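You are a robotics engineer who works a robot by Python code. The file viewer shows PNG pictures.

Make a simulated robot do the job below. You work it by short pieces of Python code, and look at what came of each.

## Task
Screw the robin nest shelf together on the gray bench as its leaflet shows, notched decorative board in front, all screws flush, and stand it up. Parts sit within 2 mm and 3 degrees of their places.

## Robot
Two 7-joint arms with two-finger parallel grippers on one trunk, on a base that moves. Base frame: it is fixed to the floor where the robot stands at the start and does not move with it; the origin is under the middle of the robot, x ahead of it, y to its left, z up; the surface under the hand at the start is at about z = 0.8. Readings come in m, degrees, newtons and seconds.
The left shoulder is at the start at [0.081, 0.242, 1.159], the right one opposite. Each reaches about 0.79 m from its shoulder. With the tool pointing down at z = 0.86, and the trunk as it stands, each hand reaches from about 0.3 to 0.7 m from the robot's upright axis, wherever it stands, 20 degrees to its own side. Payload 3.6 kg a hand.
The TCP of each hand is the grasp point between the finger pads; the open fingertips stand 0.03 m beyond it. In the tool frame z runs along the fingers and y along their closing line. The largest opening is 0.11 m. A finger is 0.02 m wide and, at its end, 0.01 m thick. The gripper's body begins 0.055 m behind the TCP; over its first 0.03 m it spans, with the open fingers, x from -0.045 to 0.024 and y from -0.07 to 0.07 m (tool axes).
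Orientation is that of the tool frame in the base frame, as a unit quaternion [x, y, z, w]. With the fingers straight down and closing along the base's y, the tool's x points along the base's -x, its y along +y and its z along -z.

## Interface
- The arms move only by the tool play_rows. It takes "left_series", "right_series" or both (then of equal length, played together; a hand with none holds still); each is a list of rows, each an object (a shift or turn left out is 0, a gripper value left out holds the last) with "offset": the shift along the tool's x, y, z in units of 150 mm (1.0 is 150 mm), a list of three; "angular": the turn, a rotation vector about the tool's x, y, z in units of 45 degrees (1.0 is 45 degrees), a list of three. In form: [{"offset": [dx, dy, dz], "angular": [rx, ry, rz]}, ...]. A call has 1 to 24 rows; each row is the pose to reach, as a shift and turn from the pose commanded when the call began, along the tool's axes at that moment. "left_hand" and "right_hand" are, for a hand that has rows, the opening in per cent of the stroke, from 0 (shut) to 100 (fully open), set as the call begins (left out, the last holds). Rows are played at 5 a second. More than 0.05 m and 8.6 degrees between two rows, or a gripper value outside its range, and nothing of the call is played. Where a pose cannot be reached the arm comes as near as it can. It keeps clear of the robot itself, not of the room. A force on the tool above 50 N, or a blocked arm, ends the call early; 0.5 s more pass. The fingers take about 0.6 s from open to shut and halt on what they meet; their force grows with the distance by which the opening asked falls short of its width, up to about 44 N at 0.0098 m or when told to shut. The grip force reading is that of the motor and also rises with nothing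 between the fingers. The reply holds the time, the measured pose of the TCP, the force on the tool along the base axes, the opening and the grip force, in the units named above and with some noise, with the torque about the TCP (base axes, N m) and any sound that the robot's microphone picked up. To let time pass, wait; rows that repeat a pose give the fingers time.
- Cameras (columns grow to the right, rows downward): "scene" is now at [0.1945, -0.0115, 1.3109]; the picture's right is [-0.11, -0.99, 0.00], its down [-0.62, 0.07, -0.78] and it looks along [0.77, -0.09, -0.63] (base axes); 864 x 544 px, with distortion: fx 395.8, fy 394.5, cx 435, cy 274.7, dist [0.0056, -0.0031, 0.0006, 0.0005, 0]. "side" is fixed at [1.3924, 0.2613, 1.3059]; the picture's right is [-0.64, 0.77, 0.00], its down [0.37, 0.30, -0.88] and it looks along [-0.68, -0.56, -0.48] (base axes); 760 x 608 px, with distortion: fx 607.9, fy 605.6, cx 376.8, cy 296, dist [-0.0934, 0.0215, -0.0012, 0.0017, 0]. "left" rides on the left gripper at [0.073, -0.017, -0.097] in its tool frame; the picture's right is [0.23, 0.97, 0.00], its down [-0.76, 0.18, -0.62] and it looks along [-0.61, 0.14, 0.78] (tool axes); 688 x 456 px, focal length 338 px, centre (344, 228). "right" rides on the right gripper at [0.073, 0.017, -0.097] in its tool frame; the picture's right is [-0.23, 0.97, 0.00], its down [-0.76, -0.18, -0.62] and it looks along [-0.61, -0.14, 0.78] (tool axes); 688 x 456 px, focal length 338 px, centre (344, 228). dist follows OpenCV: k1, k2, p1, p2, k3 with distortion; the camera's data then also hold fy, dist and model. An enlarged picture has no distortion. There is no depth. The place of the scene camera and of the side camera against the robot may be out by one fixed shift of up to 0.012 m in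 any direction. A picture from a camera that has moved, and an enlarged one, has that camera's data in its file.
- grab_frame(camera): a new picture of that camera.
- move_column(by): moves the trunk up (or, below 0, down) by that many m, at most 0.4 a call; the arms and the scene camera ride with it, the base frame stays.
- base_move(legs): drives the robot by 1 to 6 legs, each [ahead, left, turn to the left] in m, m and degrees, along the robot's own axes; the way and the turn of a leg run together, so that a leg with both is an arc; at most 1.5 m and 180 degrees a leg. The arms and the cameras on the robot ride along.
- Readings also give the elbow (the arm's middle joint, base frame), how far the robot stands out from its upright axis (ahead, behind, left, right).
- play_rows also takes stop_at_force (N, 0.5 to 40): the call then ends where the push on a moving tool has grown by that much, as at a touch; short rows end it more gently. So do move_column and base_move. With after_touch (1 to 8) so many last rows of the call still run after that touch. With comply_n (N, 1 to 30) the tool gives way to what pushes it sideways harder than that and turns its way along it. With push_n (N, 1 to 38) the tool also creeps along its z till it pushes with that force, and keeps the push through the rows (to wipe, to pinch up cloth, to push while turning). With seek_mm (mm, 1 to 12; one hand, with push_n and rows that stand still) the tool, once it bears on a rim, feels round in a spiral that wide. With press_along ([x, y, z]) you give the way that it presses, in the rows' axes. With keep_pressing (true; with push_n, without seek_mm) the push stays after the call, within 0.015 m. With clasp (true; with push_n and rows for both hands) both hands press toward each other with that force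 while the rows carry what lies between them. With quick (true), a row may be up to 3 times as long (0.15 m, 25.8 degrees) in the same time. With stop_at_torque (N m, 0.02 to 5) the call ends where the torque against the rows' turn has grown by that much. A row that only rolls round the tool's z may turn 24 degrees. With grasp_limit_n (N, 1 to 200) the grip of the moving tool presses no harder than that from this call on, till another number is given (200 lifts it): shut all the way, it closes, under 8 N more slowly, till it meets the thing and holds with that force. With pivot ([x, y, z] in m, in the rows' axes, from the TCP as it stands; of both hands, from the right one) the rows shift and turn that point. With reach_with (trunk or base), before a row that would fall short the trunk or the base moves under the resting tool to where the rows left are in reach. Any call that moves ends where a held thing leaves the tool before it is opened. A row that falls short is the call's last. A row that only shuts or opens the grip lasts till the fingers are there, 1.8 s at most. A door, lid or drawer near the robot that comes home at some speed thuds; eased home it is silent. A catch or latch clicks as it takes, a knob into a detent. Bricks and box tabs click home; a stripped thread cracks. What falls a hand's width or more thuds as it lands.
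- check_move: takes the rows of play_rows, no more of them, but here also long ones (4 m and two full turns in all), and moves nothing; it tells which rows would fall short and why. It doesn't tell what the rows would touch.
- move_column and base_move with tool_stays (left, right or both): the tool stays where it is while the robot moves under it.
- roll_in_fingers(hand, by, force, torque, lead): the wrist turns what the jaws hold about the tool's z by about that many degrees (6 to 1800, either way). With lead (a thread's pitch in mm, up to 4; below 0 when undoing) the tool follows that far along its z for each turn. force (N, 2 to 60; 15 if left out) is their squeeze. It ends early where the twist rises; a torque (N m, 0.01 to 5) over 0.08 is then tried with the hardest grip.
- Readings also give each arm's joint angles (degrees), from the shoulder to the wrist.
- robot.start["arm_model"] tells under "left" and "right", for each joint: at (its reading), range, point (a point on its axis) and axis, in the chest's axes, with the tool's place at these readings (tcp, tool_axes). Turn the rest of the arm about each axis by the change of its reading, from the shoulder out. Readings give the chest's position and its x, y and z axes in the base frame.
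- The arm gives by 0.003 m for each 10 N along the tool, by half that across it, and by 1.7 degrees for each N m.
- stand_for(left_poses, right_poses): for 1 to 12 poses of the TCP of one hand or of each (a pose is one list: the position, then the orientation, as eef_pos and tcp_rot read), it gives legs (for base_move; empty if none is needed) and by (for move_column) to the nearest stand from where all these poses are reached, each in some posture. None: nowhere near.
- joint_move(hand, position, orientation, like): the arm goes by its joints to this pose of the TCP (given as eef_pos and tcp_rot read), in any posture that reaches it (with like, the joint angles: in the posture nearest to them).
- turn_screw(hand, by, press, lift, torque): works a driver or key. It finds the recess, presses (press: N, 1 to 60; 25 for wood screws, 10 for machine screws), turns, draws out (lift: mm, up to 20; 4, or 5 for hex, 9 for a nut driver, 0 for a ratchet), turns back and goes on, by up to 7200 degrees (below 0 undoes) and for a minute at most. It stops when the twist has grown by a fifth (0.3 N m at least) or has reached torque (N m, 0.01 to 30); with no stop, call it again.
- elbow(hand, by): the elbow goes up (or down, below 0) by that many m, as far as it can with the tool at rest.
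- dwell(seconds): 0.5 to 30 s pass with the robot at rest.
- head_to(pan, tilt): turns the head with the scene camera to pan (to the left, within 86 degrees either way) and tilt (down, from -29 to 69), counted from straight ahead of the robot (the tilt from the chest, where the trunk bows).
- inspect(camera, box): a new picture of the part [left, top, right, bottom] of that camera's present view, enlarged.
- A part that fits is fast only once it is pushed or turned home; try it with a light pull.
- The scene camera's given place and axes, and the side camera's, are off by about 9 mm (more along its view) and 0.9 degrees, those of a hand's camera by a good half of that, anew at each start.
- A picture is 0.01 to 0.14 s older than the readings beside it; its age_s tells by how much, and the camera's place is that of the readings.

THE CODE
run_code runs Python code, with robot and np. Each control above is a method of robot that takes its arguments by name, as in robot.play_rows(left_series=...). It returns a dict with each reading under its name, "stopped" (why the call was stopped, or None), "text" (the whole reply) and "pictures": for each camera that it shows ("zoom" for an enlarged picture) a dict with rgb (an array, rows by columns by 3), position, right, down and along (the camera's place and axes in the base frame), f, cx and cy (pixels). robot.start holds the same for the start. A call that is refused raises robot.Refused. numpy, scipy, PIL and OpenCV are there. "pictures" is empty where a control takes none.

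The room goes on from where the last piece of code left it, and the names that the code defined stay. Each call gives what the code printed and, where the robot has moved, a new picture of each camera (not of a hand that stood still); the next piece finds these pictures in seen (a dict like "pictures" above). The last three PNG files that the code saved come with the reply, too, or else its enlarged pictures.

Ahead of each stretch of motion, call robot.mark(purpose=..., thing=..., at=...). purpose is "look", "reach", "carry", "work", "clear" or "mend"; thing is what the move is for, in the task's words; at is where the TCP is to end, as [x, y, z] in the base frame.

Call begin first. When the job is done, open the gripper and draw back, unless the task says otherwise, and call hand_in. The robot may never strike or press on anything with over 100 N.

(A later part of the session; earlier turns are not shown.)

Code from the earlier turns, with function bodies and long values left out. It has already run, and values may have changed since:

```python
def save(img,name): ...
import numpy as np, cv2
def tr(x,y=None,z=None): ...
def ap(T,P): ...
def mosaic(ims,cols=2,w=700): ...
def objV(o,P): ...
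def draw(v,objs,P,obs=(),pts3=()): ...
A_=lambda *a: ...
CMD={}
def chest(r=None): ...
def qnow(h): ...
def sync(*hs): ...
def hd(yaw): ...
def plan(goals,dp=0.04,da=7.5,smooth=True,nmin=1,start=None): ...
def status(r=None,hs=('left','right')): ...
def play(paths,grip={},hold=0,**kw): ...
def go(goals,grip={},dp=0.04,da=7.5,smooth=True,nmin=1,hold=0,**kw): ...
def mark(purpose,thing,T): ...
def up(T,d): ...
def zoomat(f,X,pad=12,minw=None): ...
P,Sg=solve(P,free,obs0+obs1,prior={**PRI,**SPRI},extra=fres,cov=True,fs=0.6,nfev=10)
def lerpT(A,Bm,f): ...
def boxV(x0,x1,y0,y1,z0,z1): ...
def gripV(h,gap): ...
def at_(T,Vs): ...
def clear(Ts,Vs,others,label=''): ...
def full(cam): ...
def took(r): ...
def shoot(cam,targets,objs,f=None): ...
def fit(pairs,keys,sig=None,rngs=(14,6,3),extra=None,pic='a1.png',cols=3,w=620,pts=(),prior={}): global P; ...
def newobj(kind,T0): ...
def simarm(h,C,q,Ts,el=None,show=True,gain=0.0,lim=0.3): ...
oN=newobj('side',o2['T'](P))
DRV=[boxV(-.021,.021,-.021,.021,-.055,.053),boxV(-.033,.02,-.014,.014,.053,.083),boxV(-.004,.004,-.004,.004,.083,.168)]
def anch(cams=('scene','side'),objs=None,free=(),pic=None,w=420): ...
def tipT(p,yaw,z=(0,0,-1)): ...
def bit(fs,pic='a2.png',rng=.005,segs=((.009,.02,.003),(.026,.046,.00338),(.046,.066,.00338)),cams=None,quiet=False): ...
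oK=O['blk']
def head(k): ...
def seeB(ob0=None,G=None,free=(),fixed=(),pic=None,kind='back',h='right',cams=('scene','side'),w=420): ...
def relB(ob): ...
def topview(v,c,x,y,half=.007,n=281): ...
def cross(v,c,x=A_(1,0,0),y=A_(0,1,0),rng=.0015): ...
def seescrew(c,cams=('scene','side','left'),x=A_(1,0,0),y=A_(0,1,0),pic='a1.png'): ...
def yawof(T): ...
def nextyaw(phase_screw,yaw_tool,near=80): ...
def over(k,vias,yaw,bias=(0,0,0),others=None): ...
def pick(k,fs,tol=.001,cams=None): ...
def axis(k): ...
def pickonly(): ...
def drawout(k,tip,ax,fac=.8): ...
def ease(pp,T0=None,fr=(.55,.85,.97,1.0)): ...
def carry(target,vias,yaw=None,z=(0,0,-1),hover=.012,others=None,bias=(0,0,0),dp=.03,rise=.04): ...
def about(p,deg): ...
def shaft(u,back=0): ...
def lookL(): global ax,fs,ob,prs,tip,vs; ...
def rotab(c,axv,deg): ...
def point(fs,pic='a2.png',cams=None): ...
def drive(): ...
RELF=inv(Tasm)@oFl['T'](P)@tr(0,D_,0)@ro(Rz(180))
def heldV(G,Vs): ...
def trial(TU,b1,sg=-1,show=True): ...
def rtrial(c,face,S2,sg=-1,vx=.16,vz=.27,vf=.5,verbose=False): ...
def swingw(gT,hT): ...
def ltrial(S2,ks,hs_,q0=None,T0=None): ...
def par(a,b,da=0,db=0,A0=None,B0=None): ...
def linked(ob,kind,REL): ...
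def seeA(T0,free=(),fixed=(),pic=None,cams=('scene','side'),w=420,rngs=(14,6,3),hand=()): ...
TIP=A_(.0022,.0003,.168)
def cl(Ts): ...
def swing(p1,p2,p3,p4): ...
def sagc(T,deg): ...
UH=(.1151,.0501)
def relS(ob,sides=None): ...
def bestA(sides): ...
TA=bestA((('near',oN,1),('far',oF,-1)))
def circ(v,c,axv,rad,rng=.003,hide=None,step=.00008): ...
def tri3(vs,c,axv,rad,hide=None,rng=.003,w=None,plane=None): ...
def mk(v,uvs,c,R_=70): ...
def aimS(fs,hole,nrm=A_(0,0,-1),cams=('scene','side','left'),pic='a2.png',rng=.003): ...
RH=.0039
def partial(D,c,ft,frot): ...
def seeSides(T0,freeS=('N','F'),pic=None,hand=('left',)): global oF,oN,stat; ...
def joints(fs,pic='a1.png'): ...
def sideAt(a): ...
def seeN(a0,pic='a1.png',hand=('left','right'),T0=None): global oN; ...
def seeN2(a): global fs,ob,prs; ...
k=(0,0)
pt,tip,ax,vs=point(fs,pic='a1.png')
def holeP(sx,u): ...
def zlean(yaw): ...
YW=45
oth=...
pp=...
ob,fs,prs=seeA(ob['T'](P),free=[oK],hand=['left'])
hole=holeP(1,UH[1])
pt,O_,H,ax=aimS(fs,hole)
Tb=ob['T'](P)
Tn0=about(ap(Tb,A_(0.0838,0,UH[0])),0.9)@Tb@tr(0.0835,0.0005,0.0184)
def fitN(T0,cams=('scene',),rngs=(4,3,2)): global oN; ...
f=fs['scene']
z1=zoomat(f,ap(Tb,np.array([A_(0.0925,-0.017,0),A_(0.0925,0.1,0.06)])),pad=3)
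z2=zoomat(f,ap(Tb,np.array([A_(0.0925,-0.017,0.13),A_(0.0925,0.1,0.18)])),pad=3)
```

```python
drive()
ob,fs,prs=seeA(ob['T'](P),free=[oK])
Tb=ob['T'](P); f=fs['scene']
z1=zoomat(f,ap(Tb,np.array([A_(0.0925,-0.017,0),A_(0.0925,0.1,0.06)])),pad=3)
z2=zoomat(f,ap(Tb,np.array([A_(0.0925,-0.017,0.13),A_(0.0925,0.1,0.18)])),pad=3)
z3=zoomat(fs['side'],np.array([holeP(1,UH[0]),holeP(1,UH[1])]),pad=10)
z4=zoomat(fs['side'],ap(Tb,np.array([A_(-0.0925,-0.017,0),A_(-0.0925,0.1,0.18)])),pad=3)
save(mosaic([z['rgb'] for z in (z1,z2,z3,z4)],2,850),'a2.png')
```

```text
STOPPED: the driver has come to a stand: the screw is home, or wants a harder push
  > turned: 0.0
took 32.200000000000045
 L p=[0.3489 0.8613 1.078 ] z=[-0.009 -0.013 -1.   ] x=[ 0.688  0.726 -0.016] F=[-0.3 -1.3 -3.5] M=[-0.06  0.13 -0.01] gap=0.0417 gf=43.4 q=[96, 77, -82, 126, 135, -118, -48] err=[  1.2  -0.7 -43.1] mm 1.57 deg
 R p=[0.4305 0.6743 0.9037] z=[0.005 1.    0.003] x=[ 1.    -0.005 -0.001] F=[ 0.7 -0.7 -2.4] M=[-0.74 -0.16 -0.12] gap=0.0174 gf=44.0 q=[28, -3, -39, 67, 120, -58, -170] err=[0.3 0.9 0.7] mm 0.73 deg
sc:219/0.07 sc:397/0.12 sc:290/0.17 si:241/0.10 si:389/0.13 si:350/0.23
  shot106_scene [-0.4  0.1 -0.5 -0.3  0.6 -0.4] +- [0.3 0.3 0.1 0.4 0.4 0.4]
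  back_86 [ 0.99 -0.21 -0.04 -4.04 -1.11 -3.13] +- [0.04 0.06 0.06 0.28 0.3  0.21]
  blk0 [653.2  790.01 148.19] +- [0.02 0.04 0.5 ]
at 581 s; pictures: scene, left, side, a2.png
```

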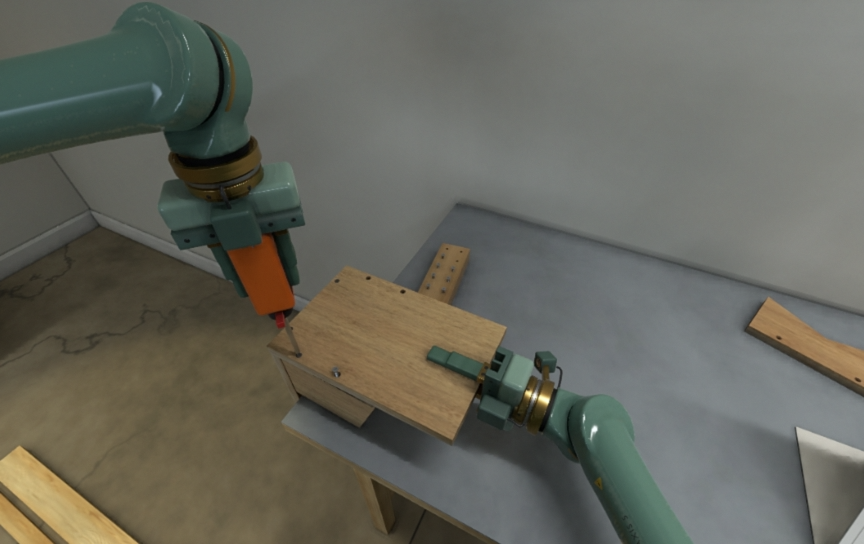

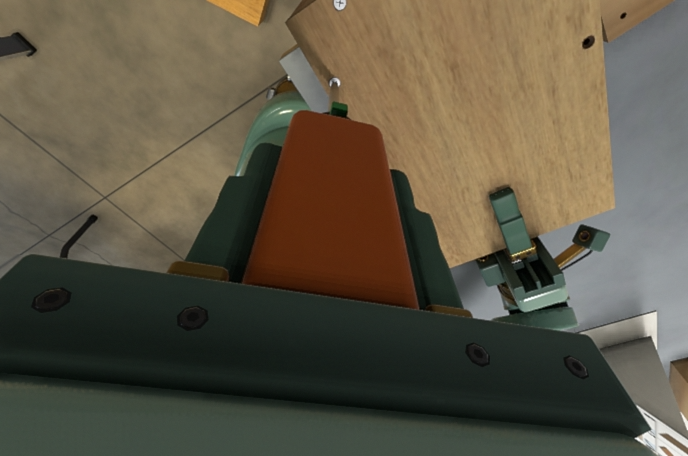

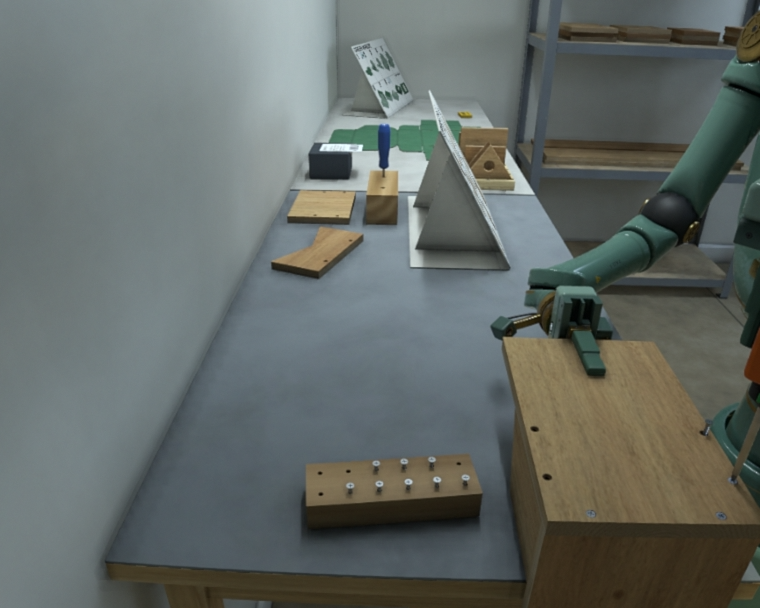

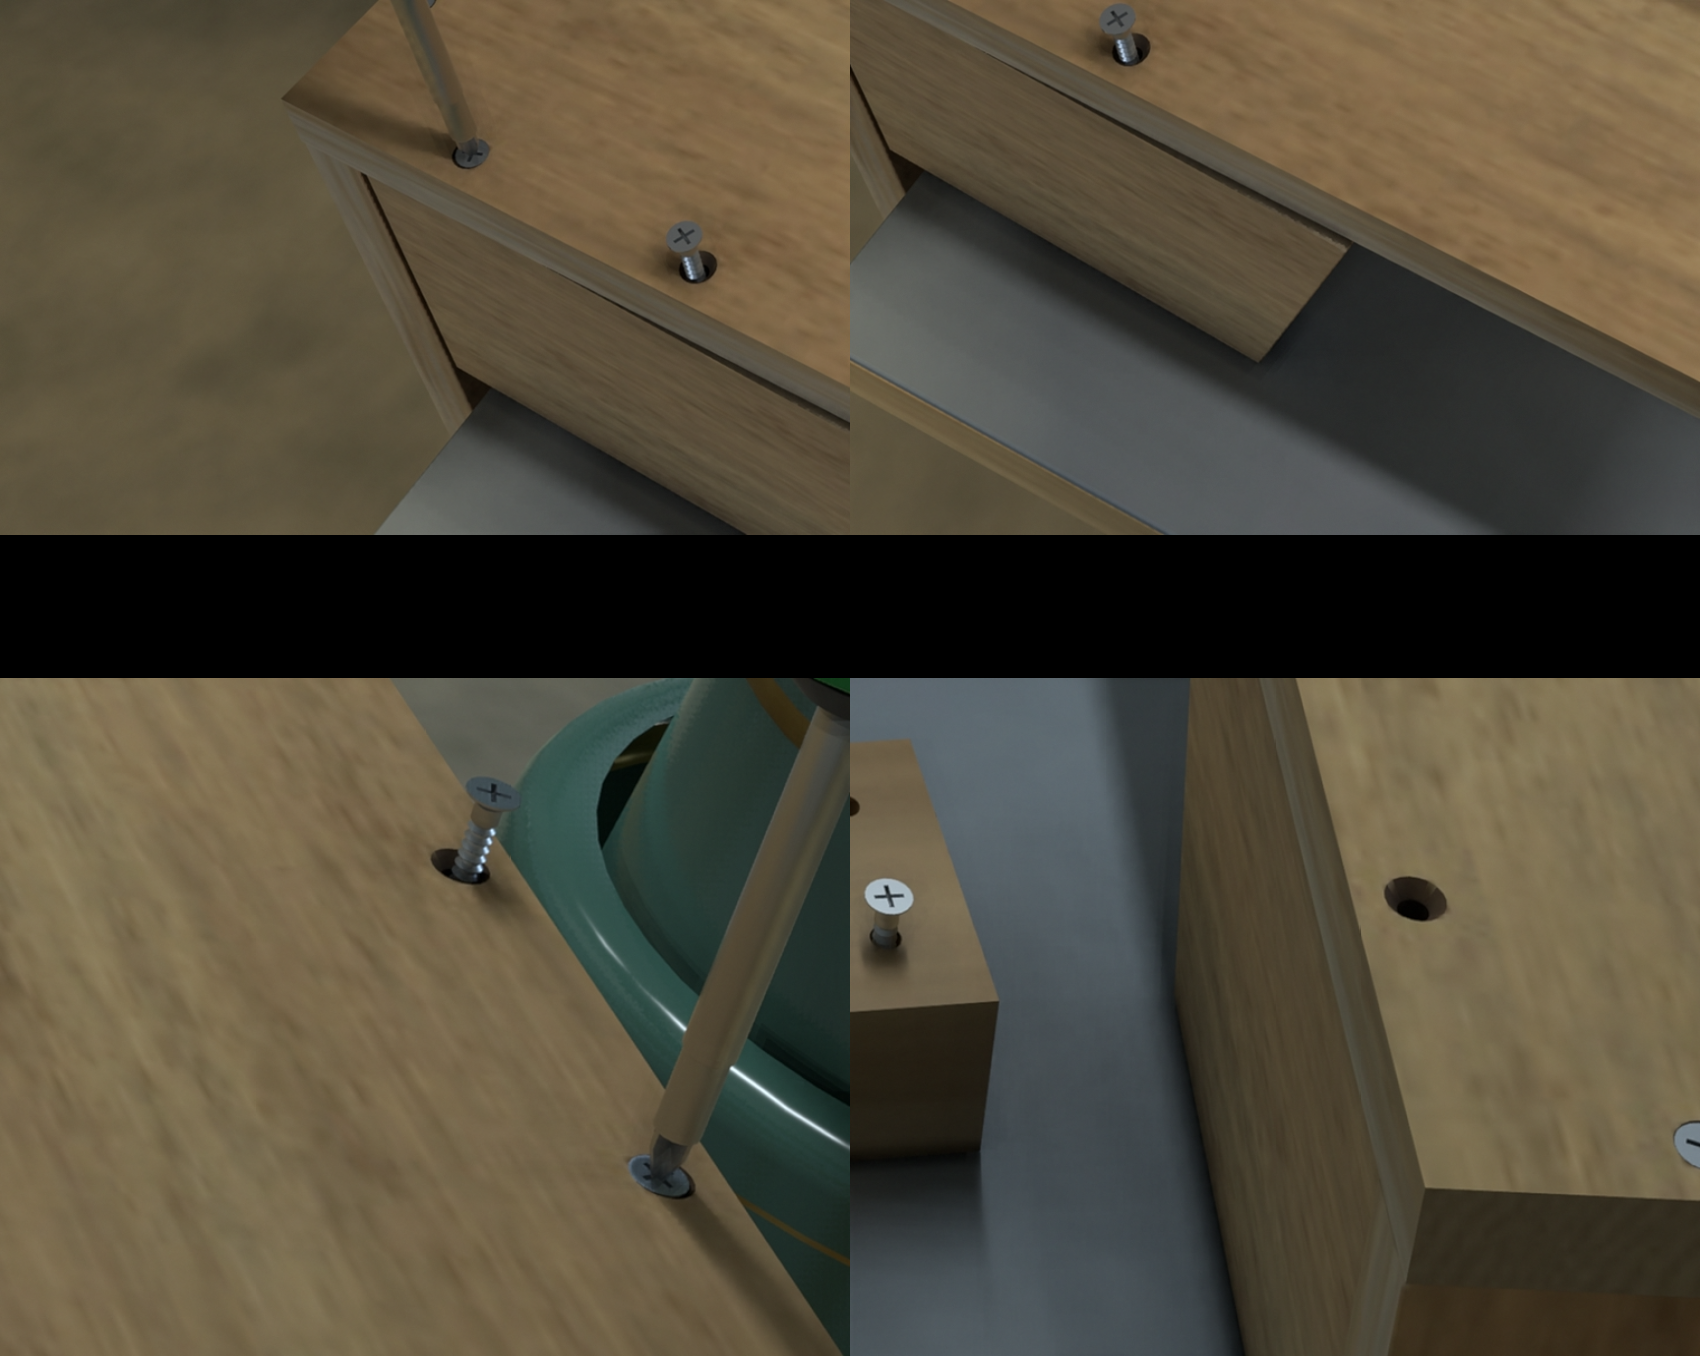

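```python
Tb=ob['T'](P)
Tn0=about(ap(Tb,A_(0.0838,0,UH[1])),-1.7)@Tb@tr(0.0835,0.0005,0.0184)
fitN(Tn0)
def pinoff(fs,sx,u,hh,cams=('scene','side'),pic='a1.png'):
    hole=holeP(sx,u)
    vs=[zoomat(fs[c],np.array([hole,hole+[0,0,hh]]),pad=10) for c in cams]
    H,q1,r1,u1=tri3(vs,hole+[0,0,hh],A_(0,0,-1),RH,rng=0.003)
    print('head',q1,r1,'vs hole',((H-hole)*1e3).round(2))
    if pic: save(np.hstack([mk(v,[a],(H+hole)/2,100) for v,a in zip(vs,u1)]),pic)
    return H
H=pinoff(fs,1,UH[0],0.014)
f=fs['scene']
z1=zoomat(f,ap(Tb,np.array([A_(0.0925,-0.017,0),A_(0.0925,0.1,0.06)])),pad=3)
z2=zoomat(f,ap(Tb,np.array([A_(0.0925,-0.017,0.13),A_(0.0925,0.1,0.18)])),pad=3)
save(mosaic([draw(z,[oN,ob],P) for z in (z1,z2)],2,900),'a2.png')
```

```text
sc:347/0.22 sc:411/0.11
  shot106_scene [-0.8  0.8 -0.5  0.9  1.2 -0.6] +- [0.4 0.4 0.2 0.6 0.6 0.4]
  side_87 [ 0.76  0.71 -0.57  0.4  -1.48  6.06] +- [0.15 0.19 0.44 1.27 1.28 1.  ]
near pilot-hole (x,y,u) upper [ 0.8   1.08 -0.11] lower [-0.73  1.05 -0.09] rot [-0.02  1.35  0.09]
far pilot-hole (x,y,u) upper [ 1.73  0.57 -3.08] lower [ 2.47  0.6  -3.08] rot [ 0.02 -0.65 -0.03]
head ['sc 2.0', 'si 2.0'] [ 0.02 -0.    0.02  0.  ] vs hole [-1.21 -0.16 14.66]
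at 581 s; pictures: a1.png, a2.png
```

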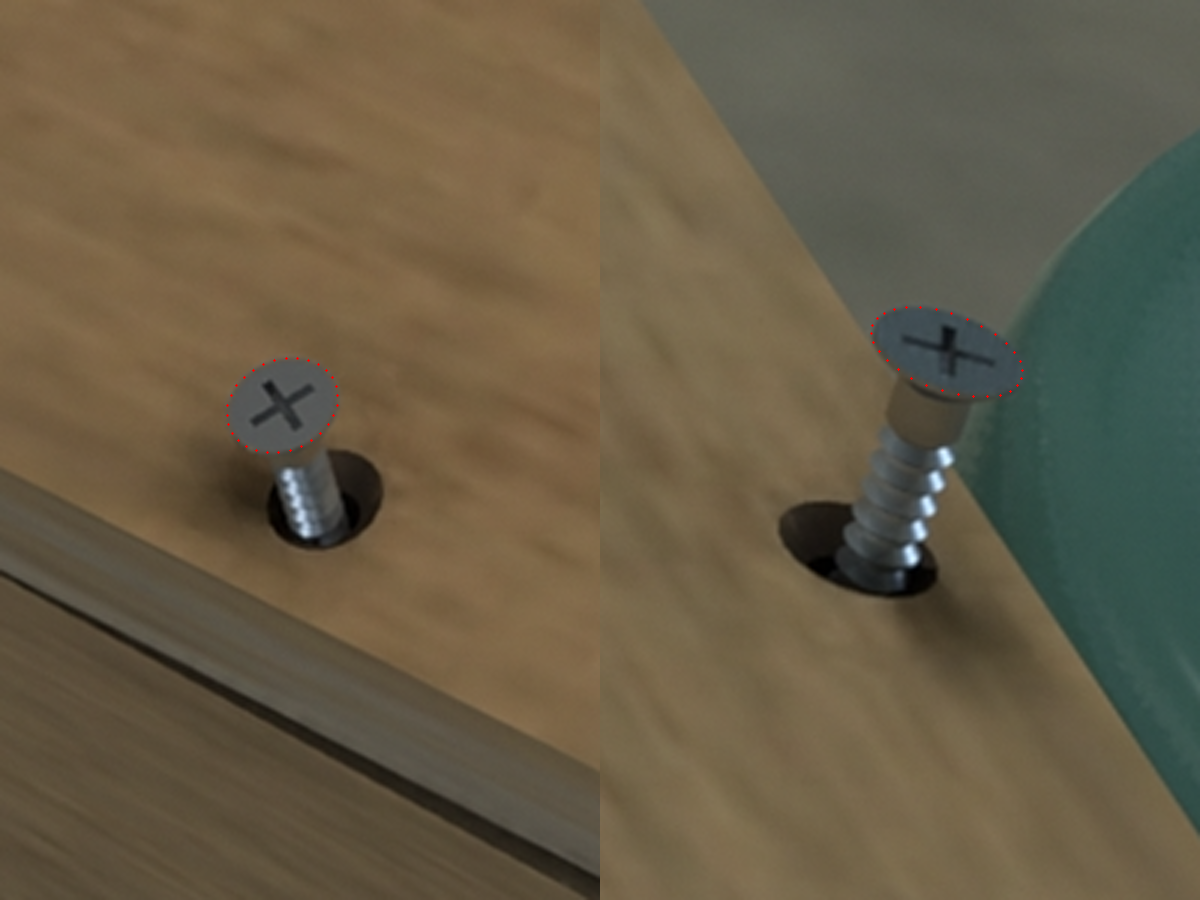

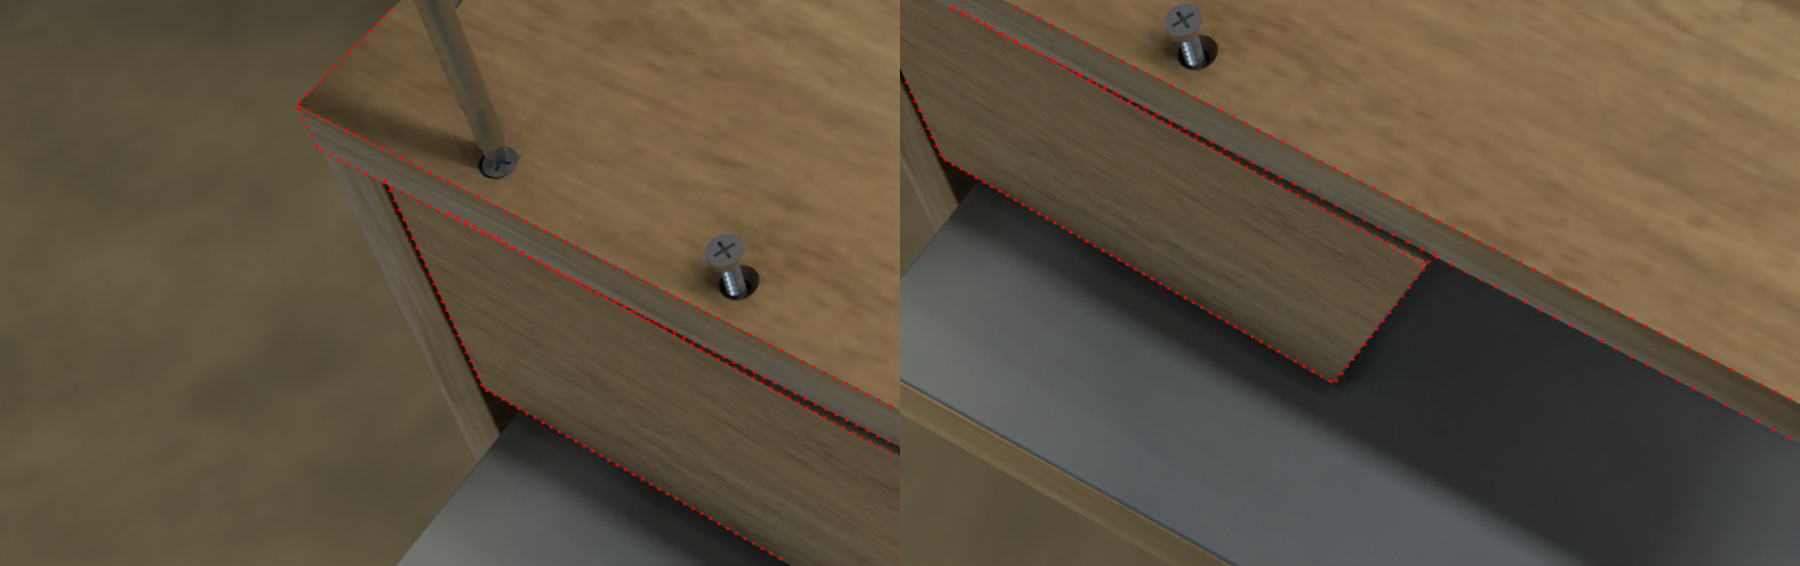

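```python
sync('left'); L0=CMD['left']; t0_=ap(L0,TIP); y0=yawof(L0); Tb=ob['T'](P)
zl=A_(np.sin(np.radians(5)),-0.014,-np.cos(np.radians(5)))
uP=0.161
pc=ap(Tb,A_(0.0924+0.0023+0.003-0.0004,0.035,uP))   # tip when just touching
pout=pc+A_(-0.007,0,0)
w=[up(L0,0.014),tipT(A_(0.328,0.835,0.934),58),tipT(A_(0.316,0.775,0.925),78,zl*0.5+A_(0,0,-0.5)),tipT(A_(pout[0]-0.004,pout[1]+0.002,0.895),85,zl),tipT(pout,85,zl)]
pp=[up(L0,0.005)]+ease(plan({'left':w},dp=0.025,start={'left':up(L0,0.005)})['left'])
simarm('left',chest(),qnow('left'),pp+[tr(0.017,0,0)@pp[-1]])
clear(pp,gripV('left',0.042)+DRV,{'back':[objV(ob,P)],'near':[objV(oN,P)],'R':at_(CMD['right'],gripV('right',0.017)),'scrA':[boxV(0.342,0.352,0.792,0.802,0.91,0.926)]})
mark('mend','left side board',pp[-1]); play({'left':pp}); 
L1=CMD['left']
pp=[tr(d,0,0)@L1 for d in (0.003,0.006,0.008,0.010,0.012,0.0135,0.015,0.015,0.015,0.015)]
r=play({'left':pp},stop_at_force=10); status()
def pinL():
    global ob,fs,prs
    ob,fs,prs=seeA(ob['T'](P),free=[oK],hand=['left'])
    fs['left']=full('left')
    hole=holeP(1,UH[0]); H=pinoff(fs,1,UH[0],0.0146,cams=('side','left'))
    print('back', ob['T'](P)[:3,3], 'yaw',yawof(ob['T'](P)))
pinL()
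```

```text
L err 0.006 end [94, 63, -92, 139, 114, -104, 10] min [94, 63, -93, 125, 114, -121, -47] max [106, 77, -82, 142, 141, -104, 14] elbow [0.2  1.02 1.23] wrist [0.31 0.75 1.21]
clear  12 {'back': '4@0', 'near': '6@11', 'R': '93@11', 'scrA': '22@3'}
  > left_mean force: [-2.91, 5.04, -2.98]
  > right_mean force: [2.81, -3.49, -3.05]
 L p=[0.326  0.7521 1.0248] z=[ 0.057 -0.009 -0.998] x=[ 0.088  0.996 -0.004] F=[-5.2  1.5 -3.7] M=[0.07 0.91 0.03] gap=0.0417 gf=43.8 q=[92, 63, -89, 138, 117, -106, 11] err=[-1.3  1.1 -0.9] mm 1.78 deg
 R p=[0.4324 0.6737 0.9028] z=[0.009 1.    0.006] x=[ 1.    -0.009  0.   ] F=[ 4.2  0.4 -3.2] M=[-0.71 -0.18 -0.32] gap=0.0174 gf=44.3 q=[28, -3, -39, 67, 121, -58, -170] err=[ 2.1  0.4 -0.2] mm 1.03 deg
sc:205/0.09 sc:317/0.15 sc:181/0.23 si:238/0.10 si:392/0.13 si:350/0.19 le:103/0.10 le:125/0.08
  shot122_scene [-0.6 -0.1 -0.6 -0.5  0.9 -0.4] +- [0.3 0.3 0.1 0.4 0.4 0.5]
  shot123_left [ 1.5  0.4 -0.5  0.5  2.   0.8] +- [0.4 0.4 0.4 1.1 1.6 0.6]
  back_88 [ 1.99 -0.32  0.05  2.93 -0.78 -4.76] +- [0.04 0.06 0.06 0.28 0.31 0.22]
  blk0 [653.2  790.01 148.06] +- [0.02 0.04 0.49]
head ['si 3.4', 'le 3.7'] [ 0.01  0.    0.   -0.04] vs hole [-1.19  0.04 14.92]
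back [0.4354 0.9109 0.894 ] yaw 179.37132302880016
at 586 s; pictures: scene, left, side, a1.png
```

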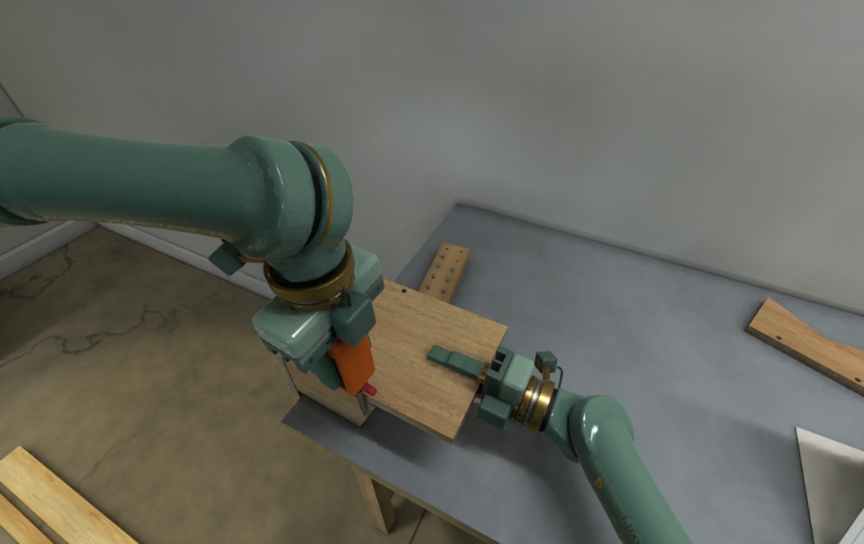

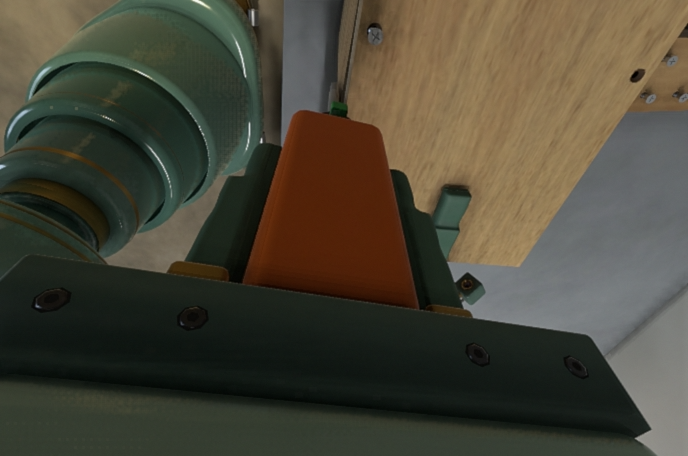

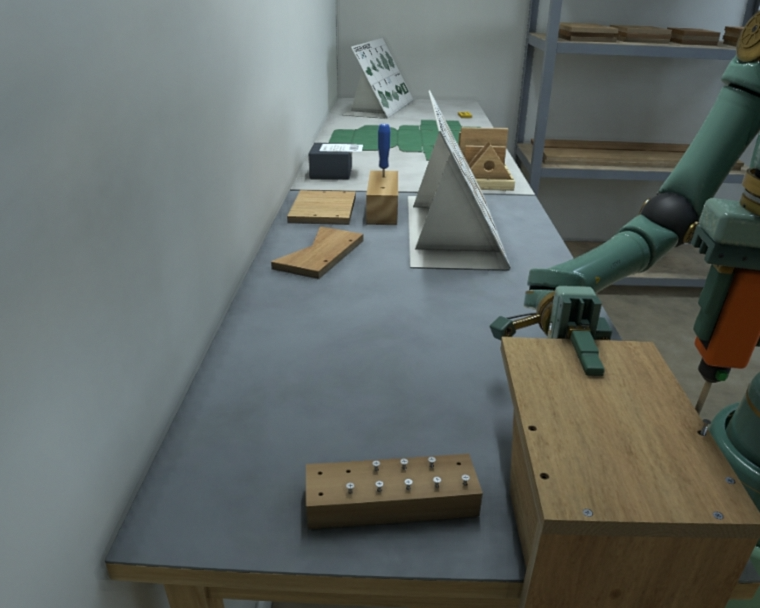

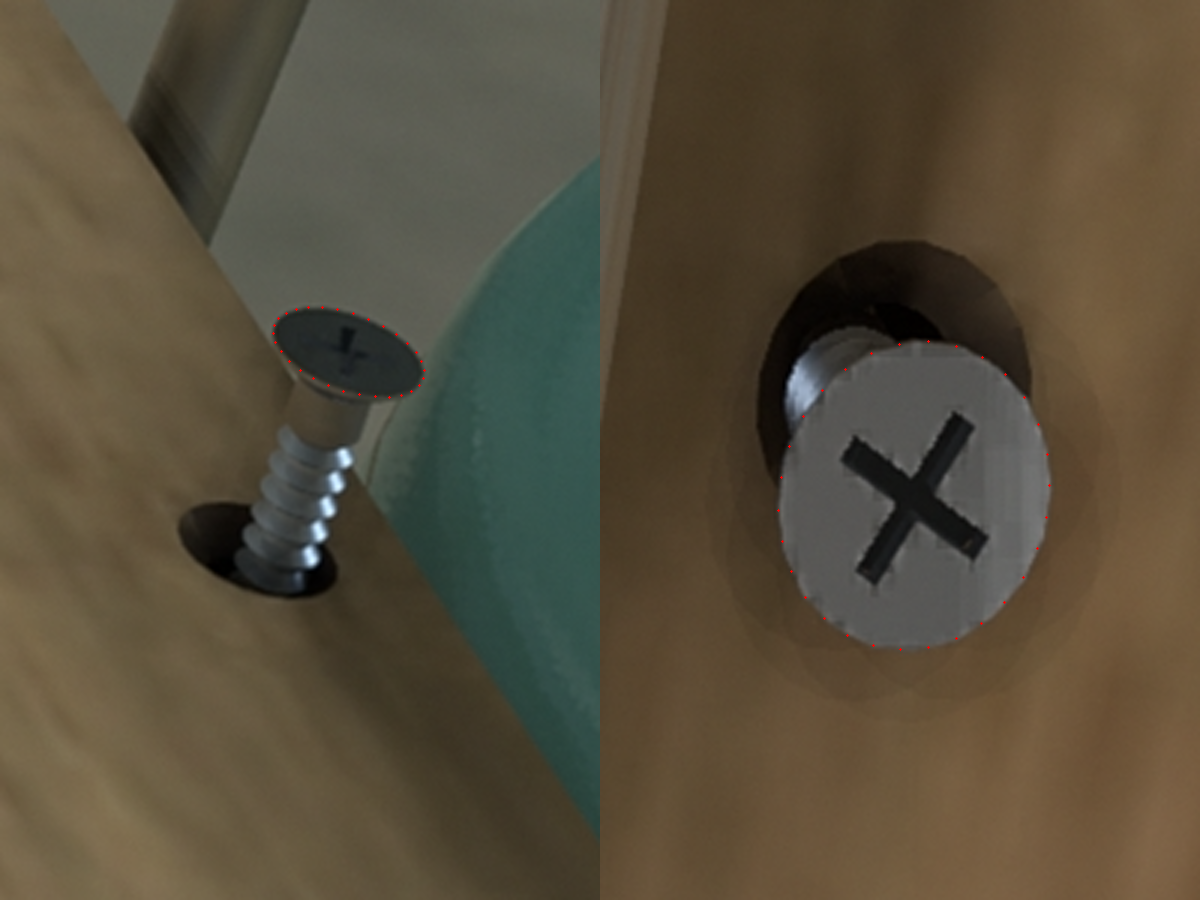

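```python
R_hold=CMD['right'].copy(); L1=CMD['left']
gR=tr(-0.003,0,0)@about(R_hold[:3,3],0.6)@R_hold
gL=tr(0.002,0,0)@L1
mark('mend','left side board',gL)
go({'left':gL,'right':gR},nmin=4)
took(robot.dwell(seconds=8)); status()
pinL()
```

```text
> left_mean force: [-4.14, 5.89, -2.97]
  > right_mean force: [4.73, -5.94, -3.64]
 L p=[0.3269 0.7517 1.0245] z=[ 0.05  -0.015 -0.999] x=[ 0.086  0.996 -0.011] F=[-6.7  0.5 -4. ] M=[0.05 1.08 0.02] gap=0.0417 gf=44.1 q=[92, 63, -89, 138, 118, -106, 11] err=[-2.4  0.6 -1.2] mm 2.14 deg
 R p=[0.4291 0.673  0.9032] z=[0.007 1.    0.009] x=[ 1.    -0.007  0.003] F=[ 6.7 -0.2 -3.2] M=[-0.63 -0.11 -0.59] gap=0.0174 gf=43.7 q=[28, -3, -39, 67, 121, -59, -170] err=[ 1.8 -0.4  0.2] mm 1.55 deg
sc:206/0.13 sc:320/0.17 sc:200/0.35 si:242/0.09 si:384/0.12 si:342/0.23 le:102/0.08 le:123/0.06
  shot124_left [ 0.6  0.1  0.3  1.2  0.  -0.3] +- [0.4 0.4 0.4 1.1 1.5 0.6]
  shot97_scene [-0.5 -1.1 -1.3 -1.7  0.5  0.5] +- [0.3 0.3 0.1 0.4 0.4 0.4]
  back_89 [-1.25 -0.03  0.03  1.65 -0.9   3.58] +- [0.04 0.06 0.06 0.28 0.3  0.21]
  blk0 [653.19 790.05 147.82] +- [0.02 0.04 0.49]
head ['si 3.2', 'le 3.6'] [ 0.    0.   -0.   -0.01] vs hole [-0.64 -0.28 14.77]
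back [0.4336 0.9109 0.8943] yaw 179.57599071333502
at 595 s; pictures: scene, side, a1.png
```

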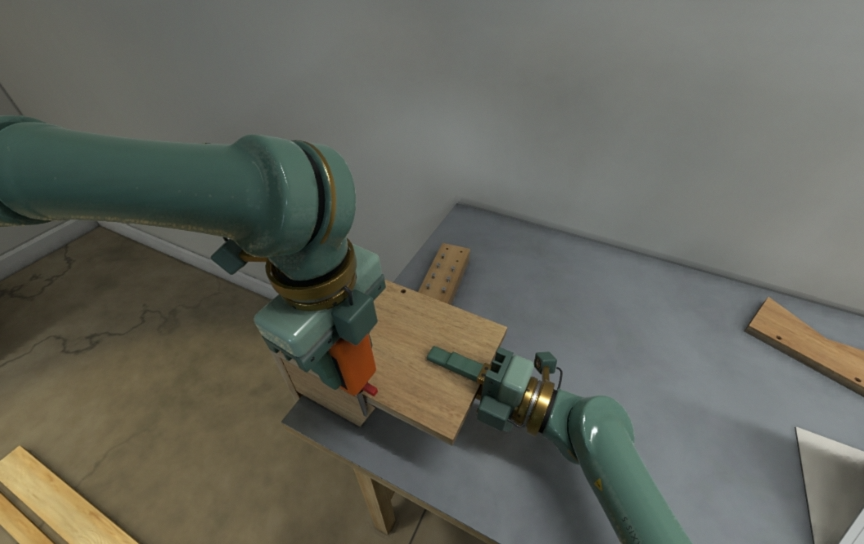

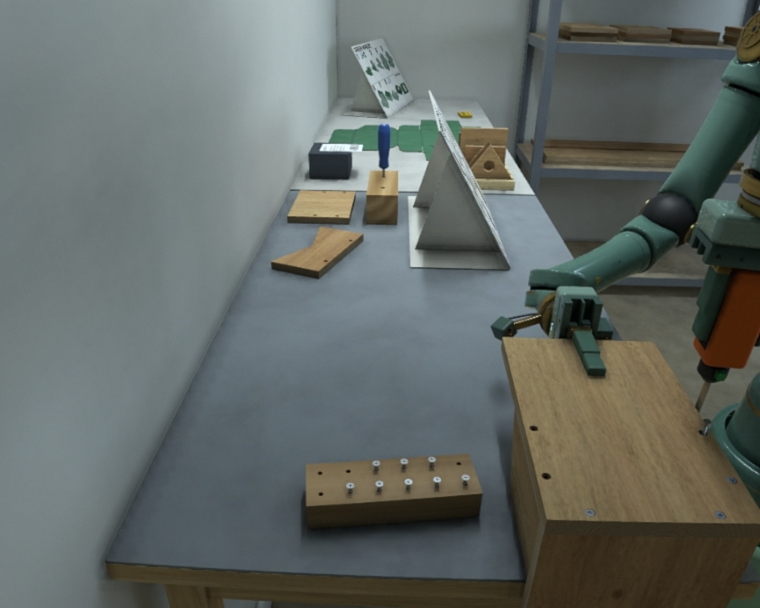

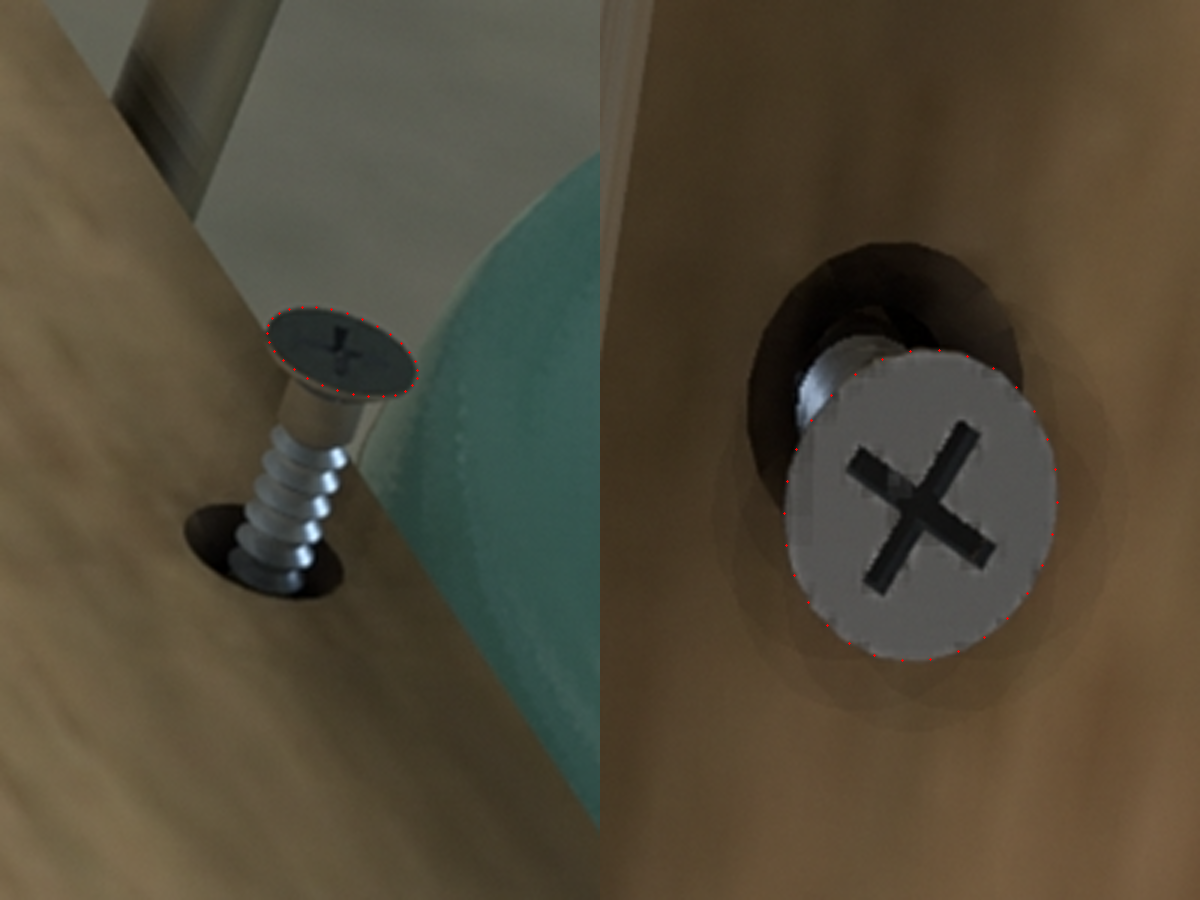

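```python
gL=tr(0.0012,0,0)@CMD['left']; gR=tr(-0.0005,0,0)@about(R_hold[:3,3],0.2)@CMD['right']
mark('mend','left side board',gL)
go({'left':gL,'right':gR},nmin=2)
took(robot.dwell(seconds=18)); status()
pinL()
```

```text
> left_mean force: [-3.92, 5.39, -3.36]
  > right_mean force: [3.23, -5.02, -3.19]
 L p=[0.3294 0.7508 1.0258] z=[ 0.057 -0.014 -0.998] x=[ 0.089  0.996 -0.009] F=[-5.5 -0.1 -3.4] M=[-0.02  0.92  0.  ] gap=0.0417 gf=44.0 q=[92, 63, -89, 138, 117, -106, 11] err=[-1.1 -0.3  0.1] mm 1.74 deg
 R p=[0.4285 0.6732 0.9042] z=[0.002 1.    0.005] x=[ 1.    -0.002  0.001] F=[ 4.5 -0.1 -4. ] M=[-0.68 -0.12 -0.42] gap=0.0174 gf=44.1 q=[28, -3, -39, 67, 121, -59, -170] err=[ 1.7 -0.1  1.2] mm 1.33 deg
sc:207/0.08 sc:327/0.14 sc:205/0.27 si:238/0.08 si:388/0.14 si:355/0.21 le:110/0.09 le:131/0.10
  shot106_scene [-0.6 -0.4 -1.  -0.8  0.7  0.5] +- [0.3 0.3 0.1 0.4 0.4 0.5]
  shot125_left [ 0.6 -0.1 -0.5  1.1  1.7 -0.4] +- [0.4 0.4 0.4 1.1 1.6 0.6]
  back_90 [ 0.14  0.75 -0.01 -0.89  0.66  9.68] +- [0.04 0.06 0.06 0.3  0.3  0.22]
  blk0 [653.19 790.03 147.8 ] +- [0.02 0.04 0.49]
head ['si 3.2', 'le 3.3'] [-0.   -0.    0.    0.01] vs hole [ 0.52 -0.3  14.73]
back [0.4324 0.9117 0.8941] yaw -179.8691205699671
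at 614 s; pictures: scene, side, a1.png
```

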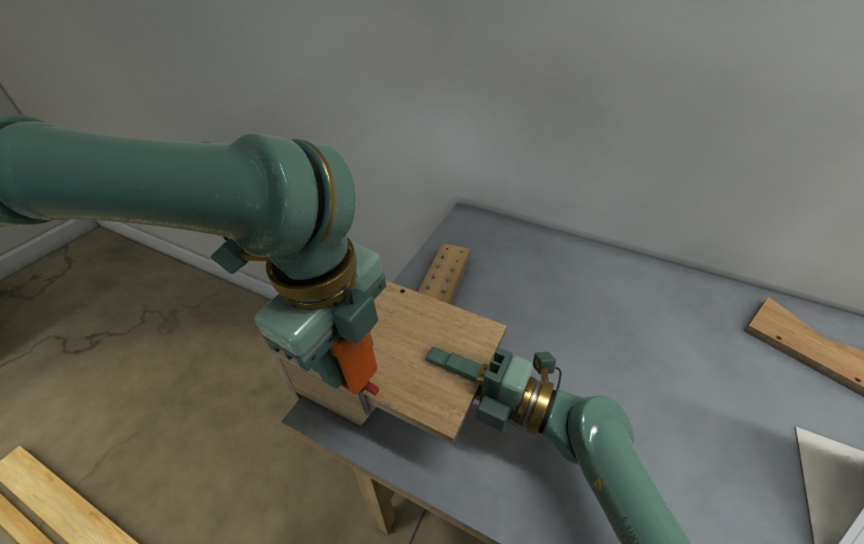

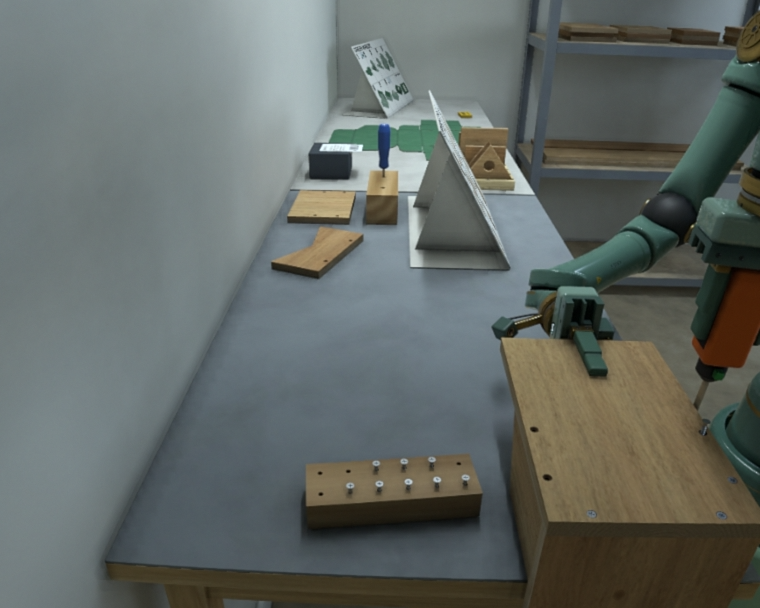

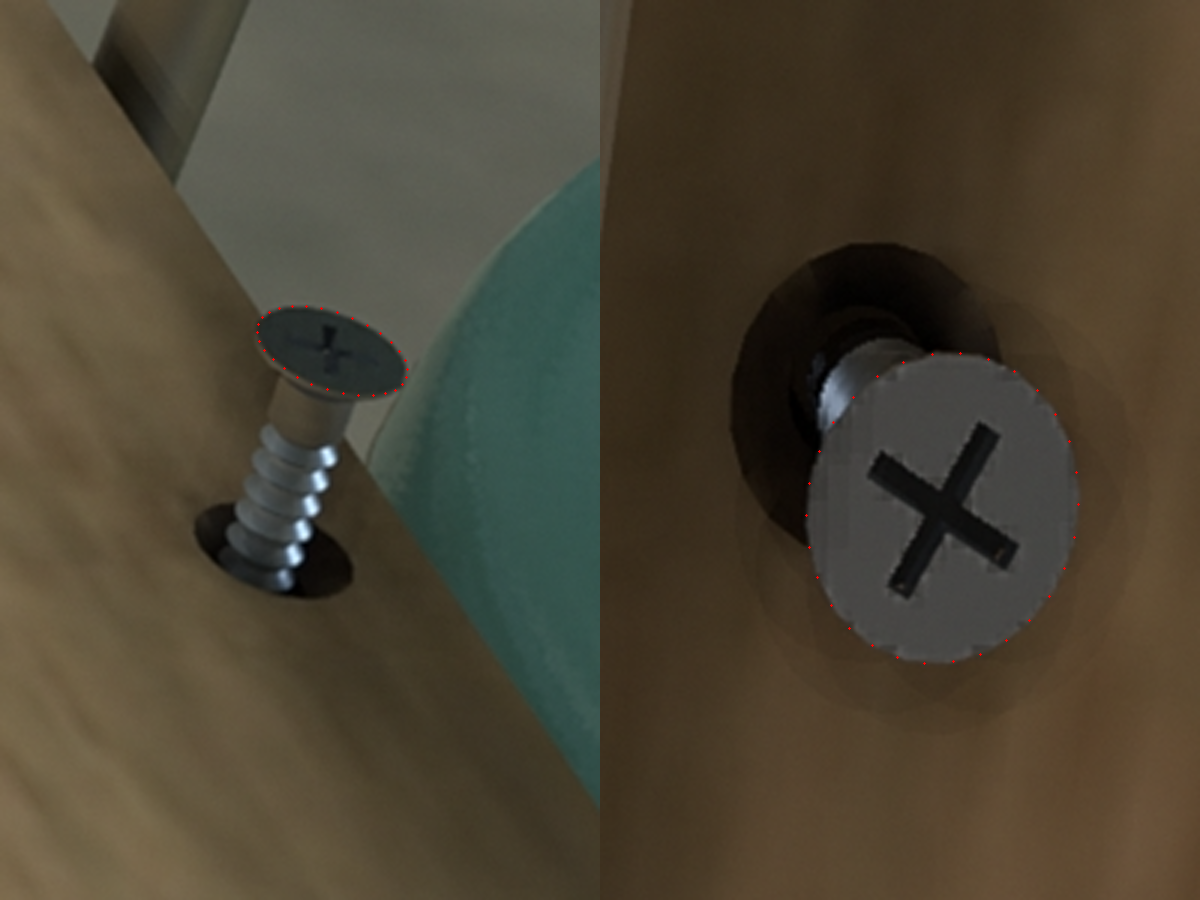

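```python
L1=CMD['left']; R1=CMD['right']
Hp=ap(TA,A_(0.0838-0.0005,-0.0172-0.0147,UH[0]))*A_(0,0,0)+A_(0.3478,0.7963,0.9260)
rel=[tr(-d,0,0)@L1 for d in (0.003,0.006,0.009,0.012)]
relR=[lerpT(R1,R_hold,f) for f in (0.35,0.7,1,1)]
t1=ap(rel[-1],TIP)
g=tipT(Hp+[0,0,0.006],70,zlean(70))
w=[tipT(t1+[-0.004,0.002,0.045],85,zl),tipT(A_(0.333,0.770,0.942),78,zlean(78)),tipT(Hp+[-0.002,-0.003,0.018],71,zlean(71)),g]
p2=ease(plan({'left':w},dp=0.025,start={'left':rel[-1]})['left'])
pl,pr=par(rel+p2,relR)
simarm('left',chest(),qnow('left'),pl)
clear(p2,gripV('left',0.042)+DRV,{'back':[objV(ob,P)],'scrA':[boxV(0.343,0.352,0.792,0.801,0.91,0.926)]})
mark('reach','screw',g); play({'left':pl,'right':pr}); status()
ob,fs,prs=seeA(ob['T'](P),free=[oK])
H=pinoff(fs,1,UH[0],0.0147,pic=None)
tip,ax,vs=bit(fs,pic='a1.png'); print('to head',((H-tip)*1e3).round(2))
```

```text
L err 0.000 end [104, 67, -87, 129, 139, -118, -11] min [91, 63, -89, 129, 115, -119, -11] max [106, 67, -86, 142, 142, -106, 14] elbow [0.18 1.03 1.25] wrist [0.35 0.8  1.29]
clear  9 {'back': '7@1', 'scrA': '6@8'}
 L p=[0.347  0.7971 1.1011] z=[-0.    -0.009 -1.   ] x=[ 0.338  0.941 -0.009] F=[ 0.5  0.1 -2.8] M=[0.01 0.01 0.02] gap=0.0417 gf=43.9 q=[102, 67, -84, 129, 140, -120, -9] err=[-0.5  0.6  1.1] mm 0.42 deg
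 R p=[0.4301 0.674  0.9032] z=[-0.002  1.     0.003] x=[1.    0.002 0.   ] F=[-0.2  0.6 -3.7] M=[-0.76  0.03  0.  ] gap=0.0174 gf=43.4 q=[28, -3, -39, 67, 121, -59, -170] err=[-0.2  0.6  0.2] mm 0.51 deg
sc:221/0.08 sc:370/0.14 sc:262/0.22 si:241/0.08 si:389/0.15 si:346/0.24
  shot126_scene [-0.9 -0.3 -0.8 -0.7  1.  -0. ] +- [0.3 0.3 0.1 0.4 0.4 0.4]
  back_91 [ 1.67 -0.32 -0.05 -4.01  1.17  2.85] +- [0.04 0.06 0.06 0.29 0.3  0.21]
  blk0 [653.2  790.03 147.82] +- [0.02 0.04 0.5 ]
head ['sc 1.8', 'si 2.4'] [ 0.04 -0.    0.04  0.  ] vs hole [ 0.69 -0.07 14.73]
  bit scene [np.float64(-0.12), np.float64(-0.3), np.float64(-0.44)] q 3.3 [-0.78  0.62 -0.01]
  bit side [np.float64(0.26), np.float64(0.4), np.float64(0.5)] q 3.9 [ 0.83 -0.56  0.  ]
  tip [0.3487 0.7984 0.9331] vs cmd [0.92 2.06 1.08] axis [-0.005 -0.005 -1.   ]
to head [ 2.39 -2.64 -7.74]
at 616 s; pictures: scene, left, side, a1.png
```

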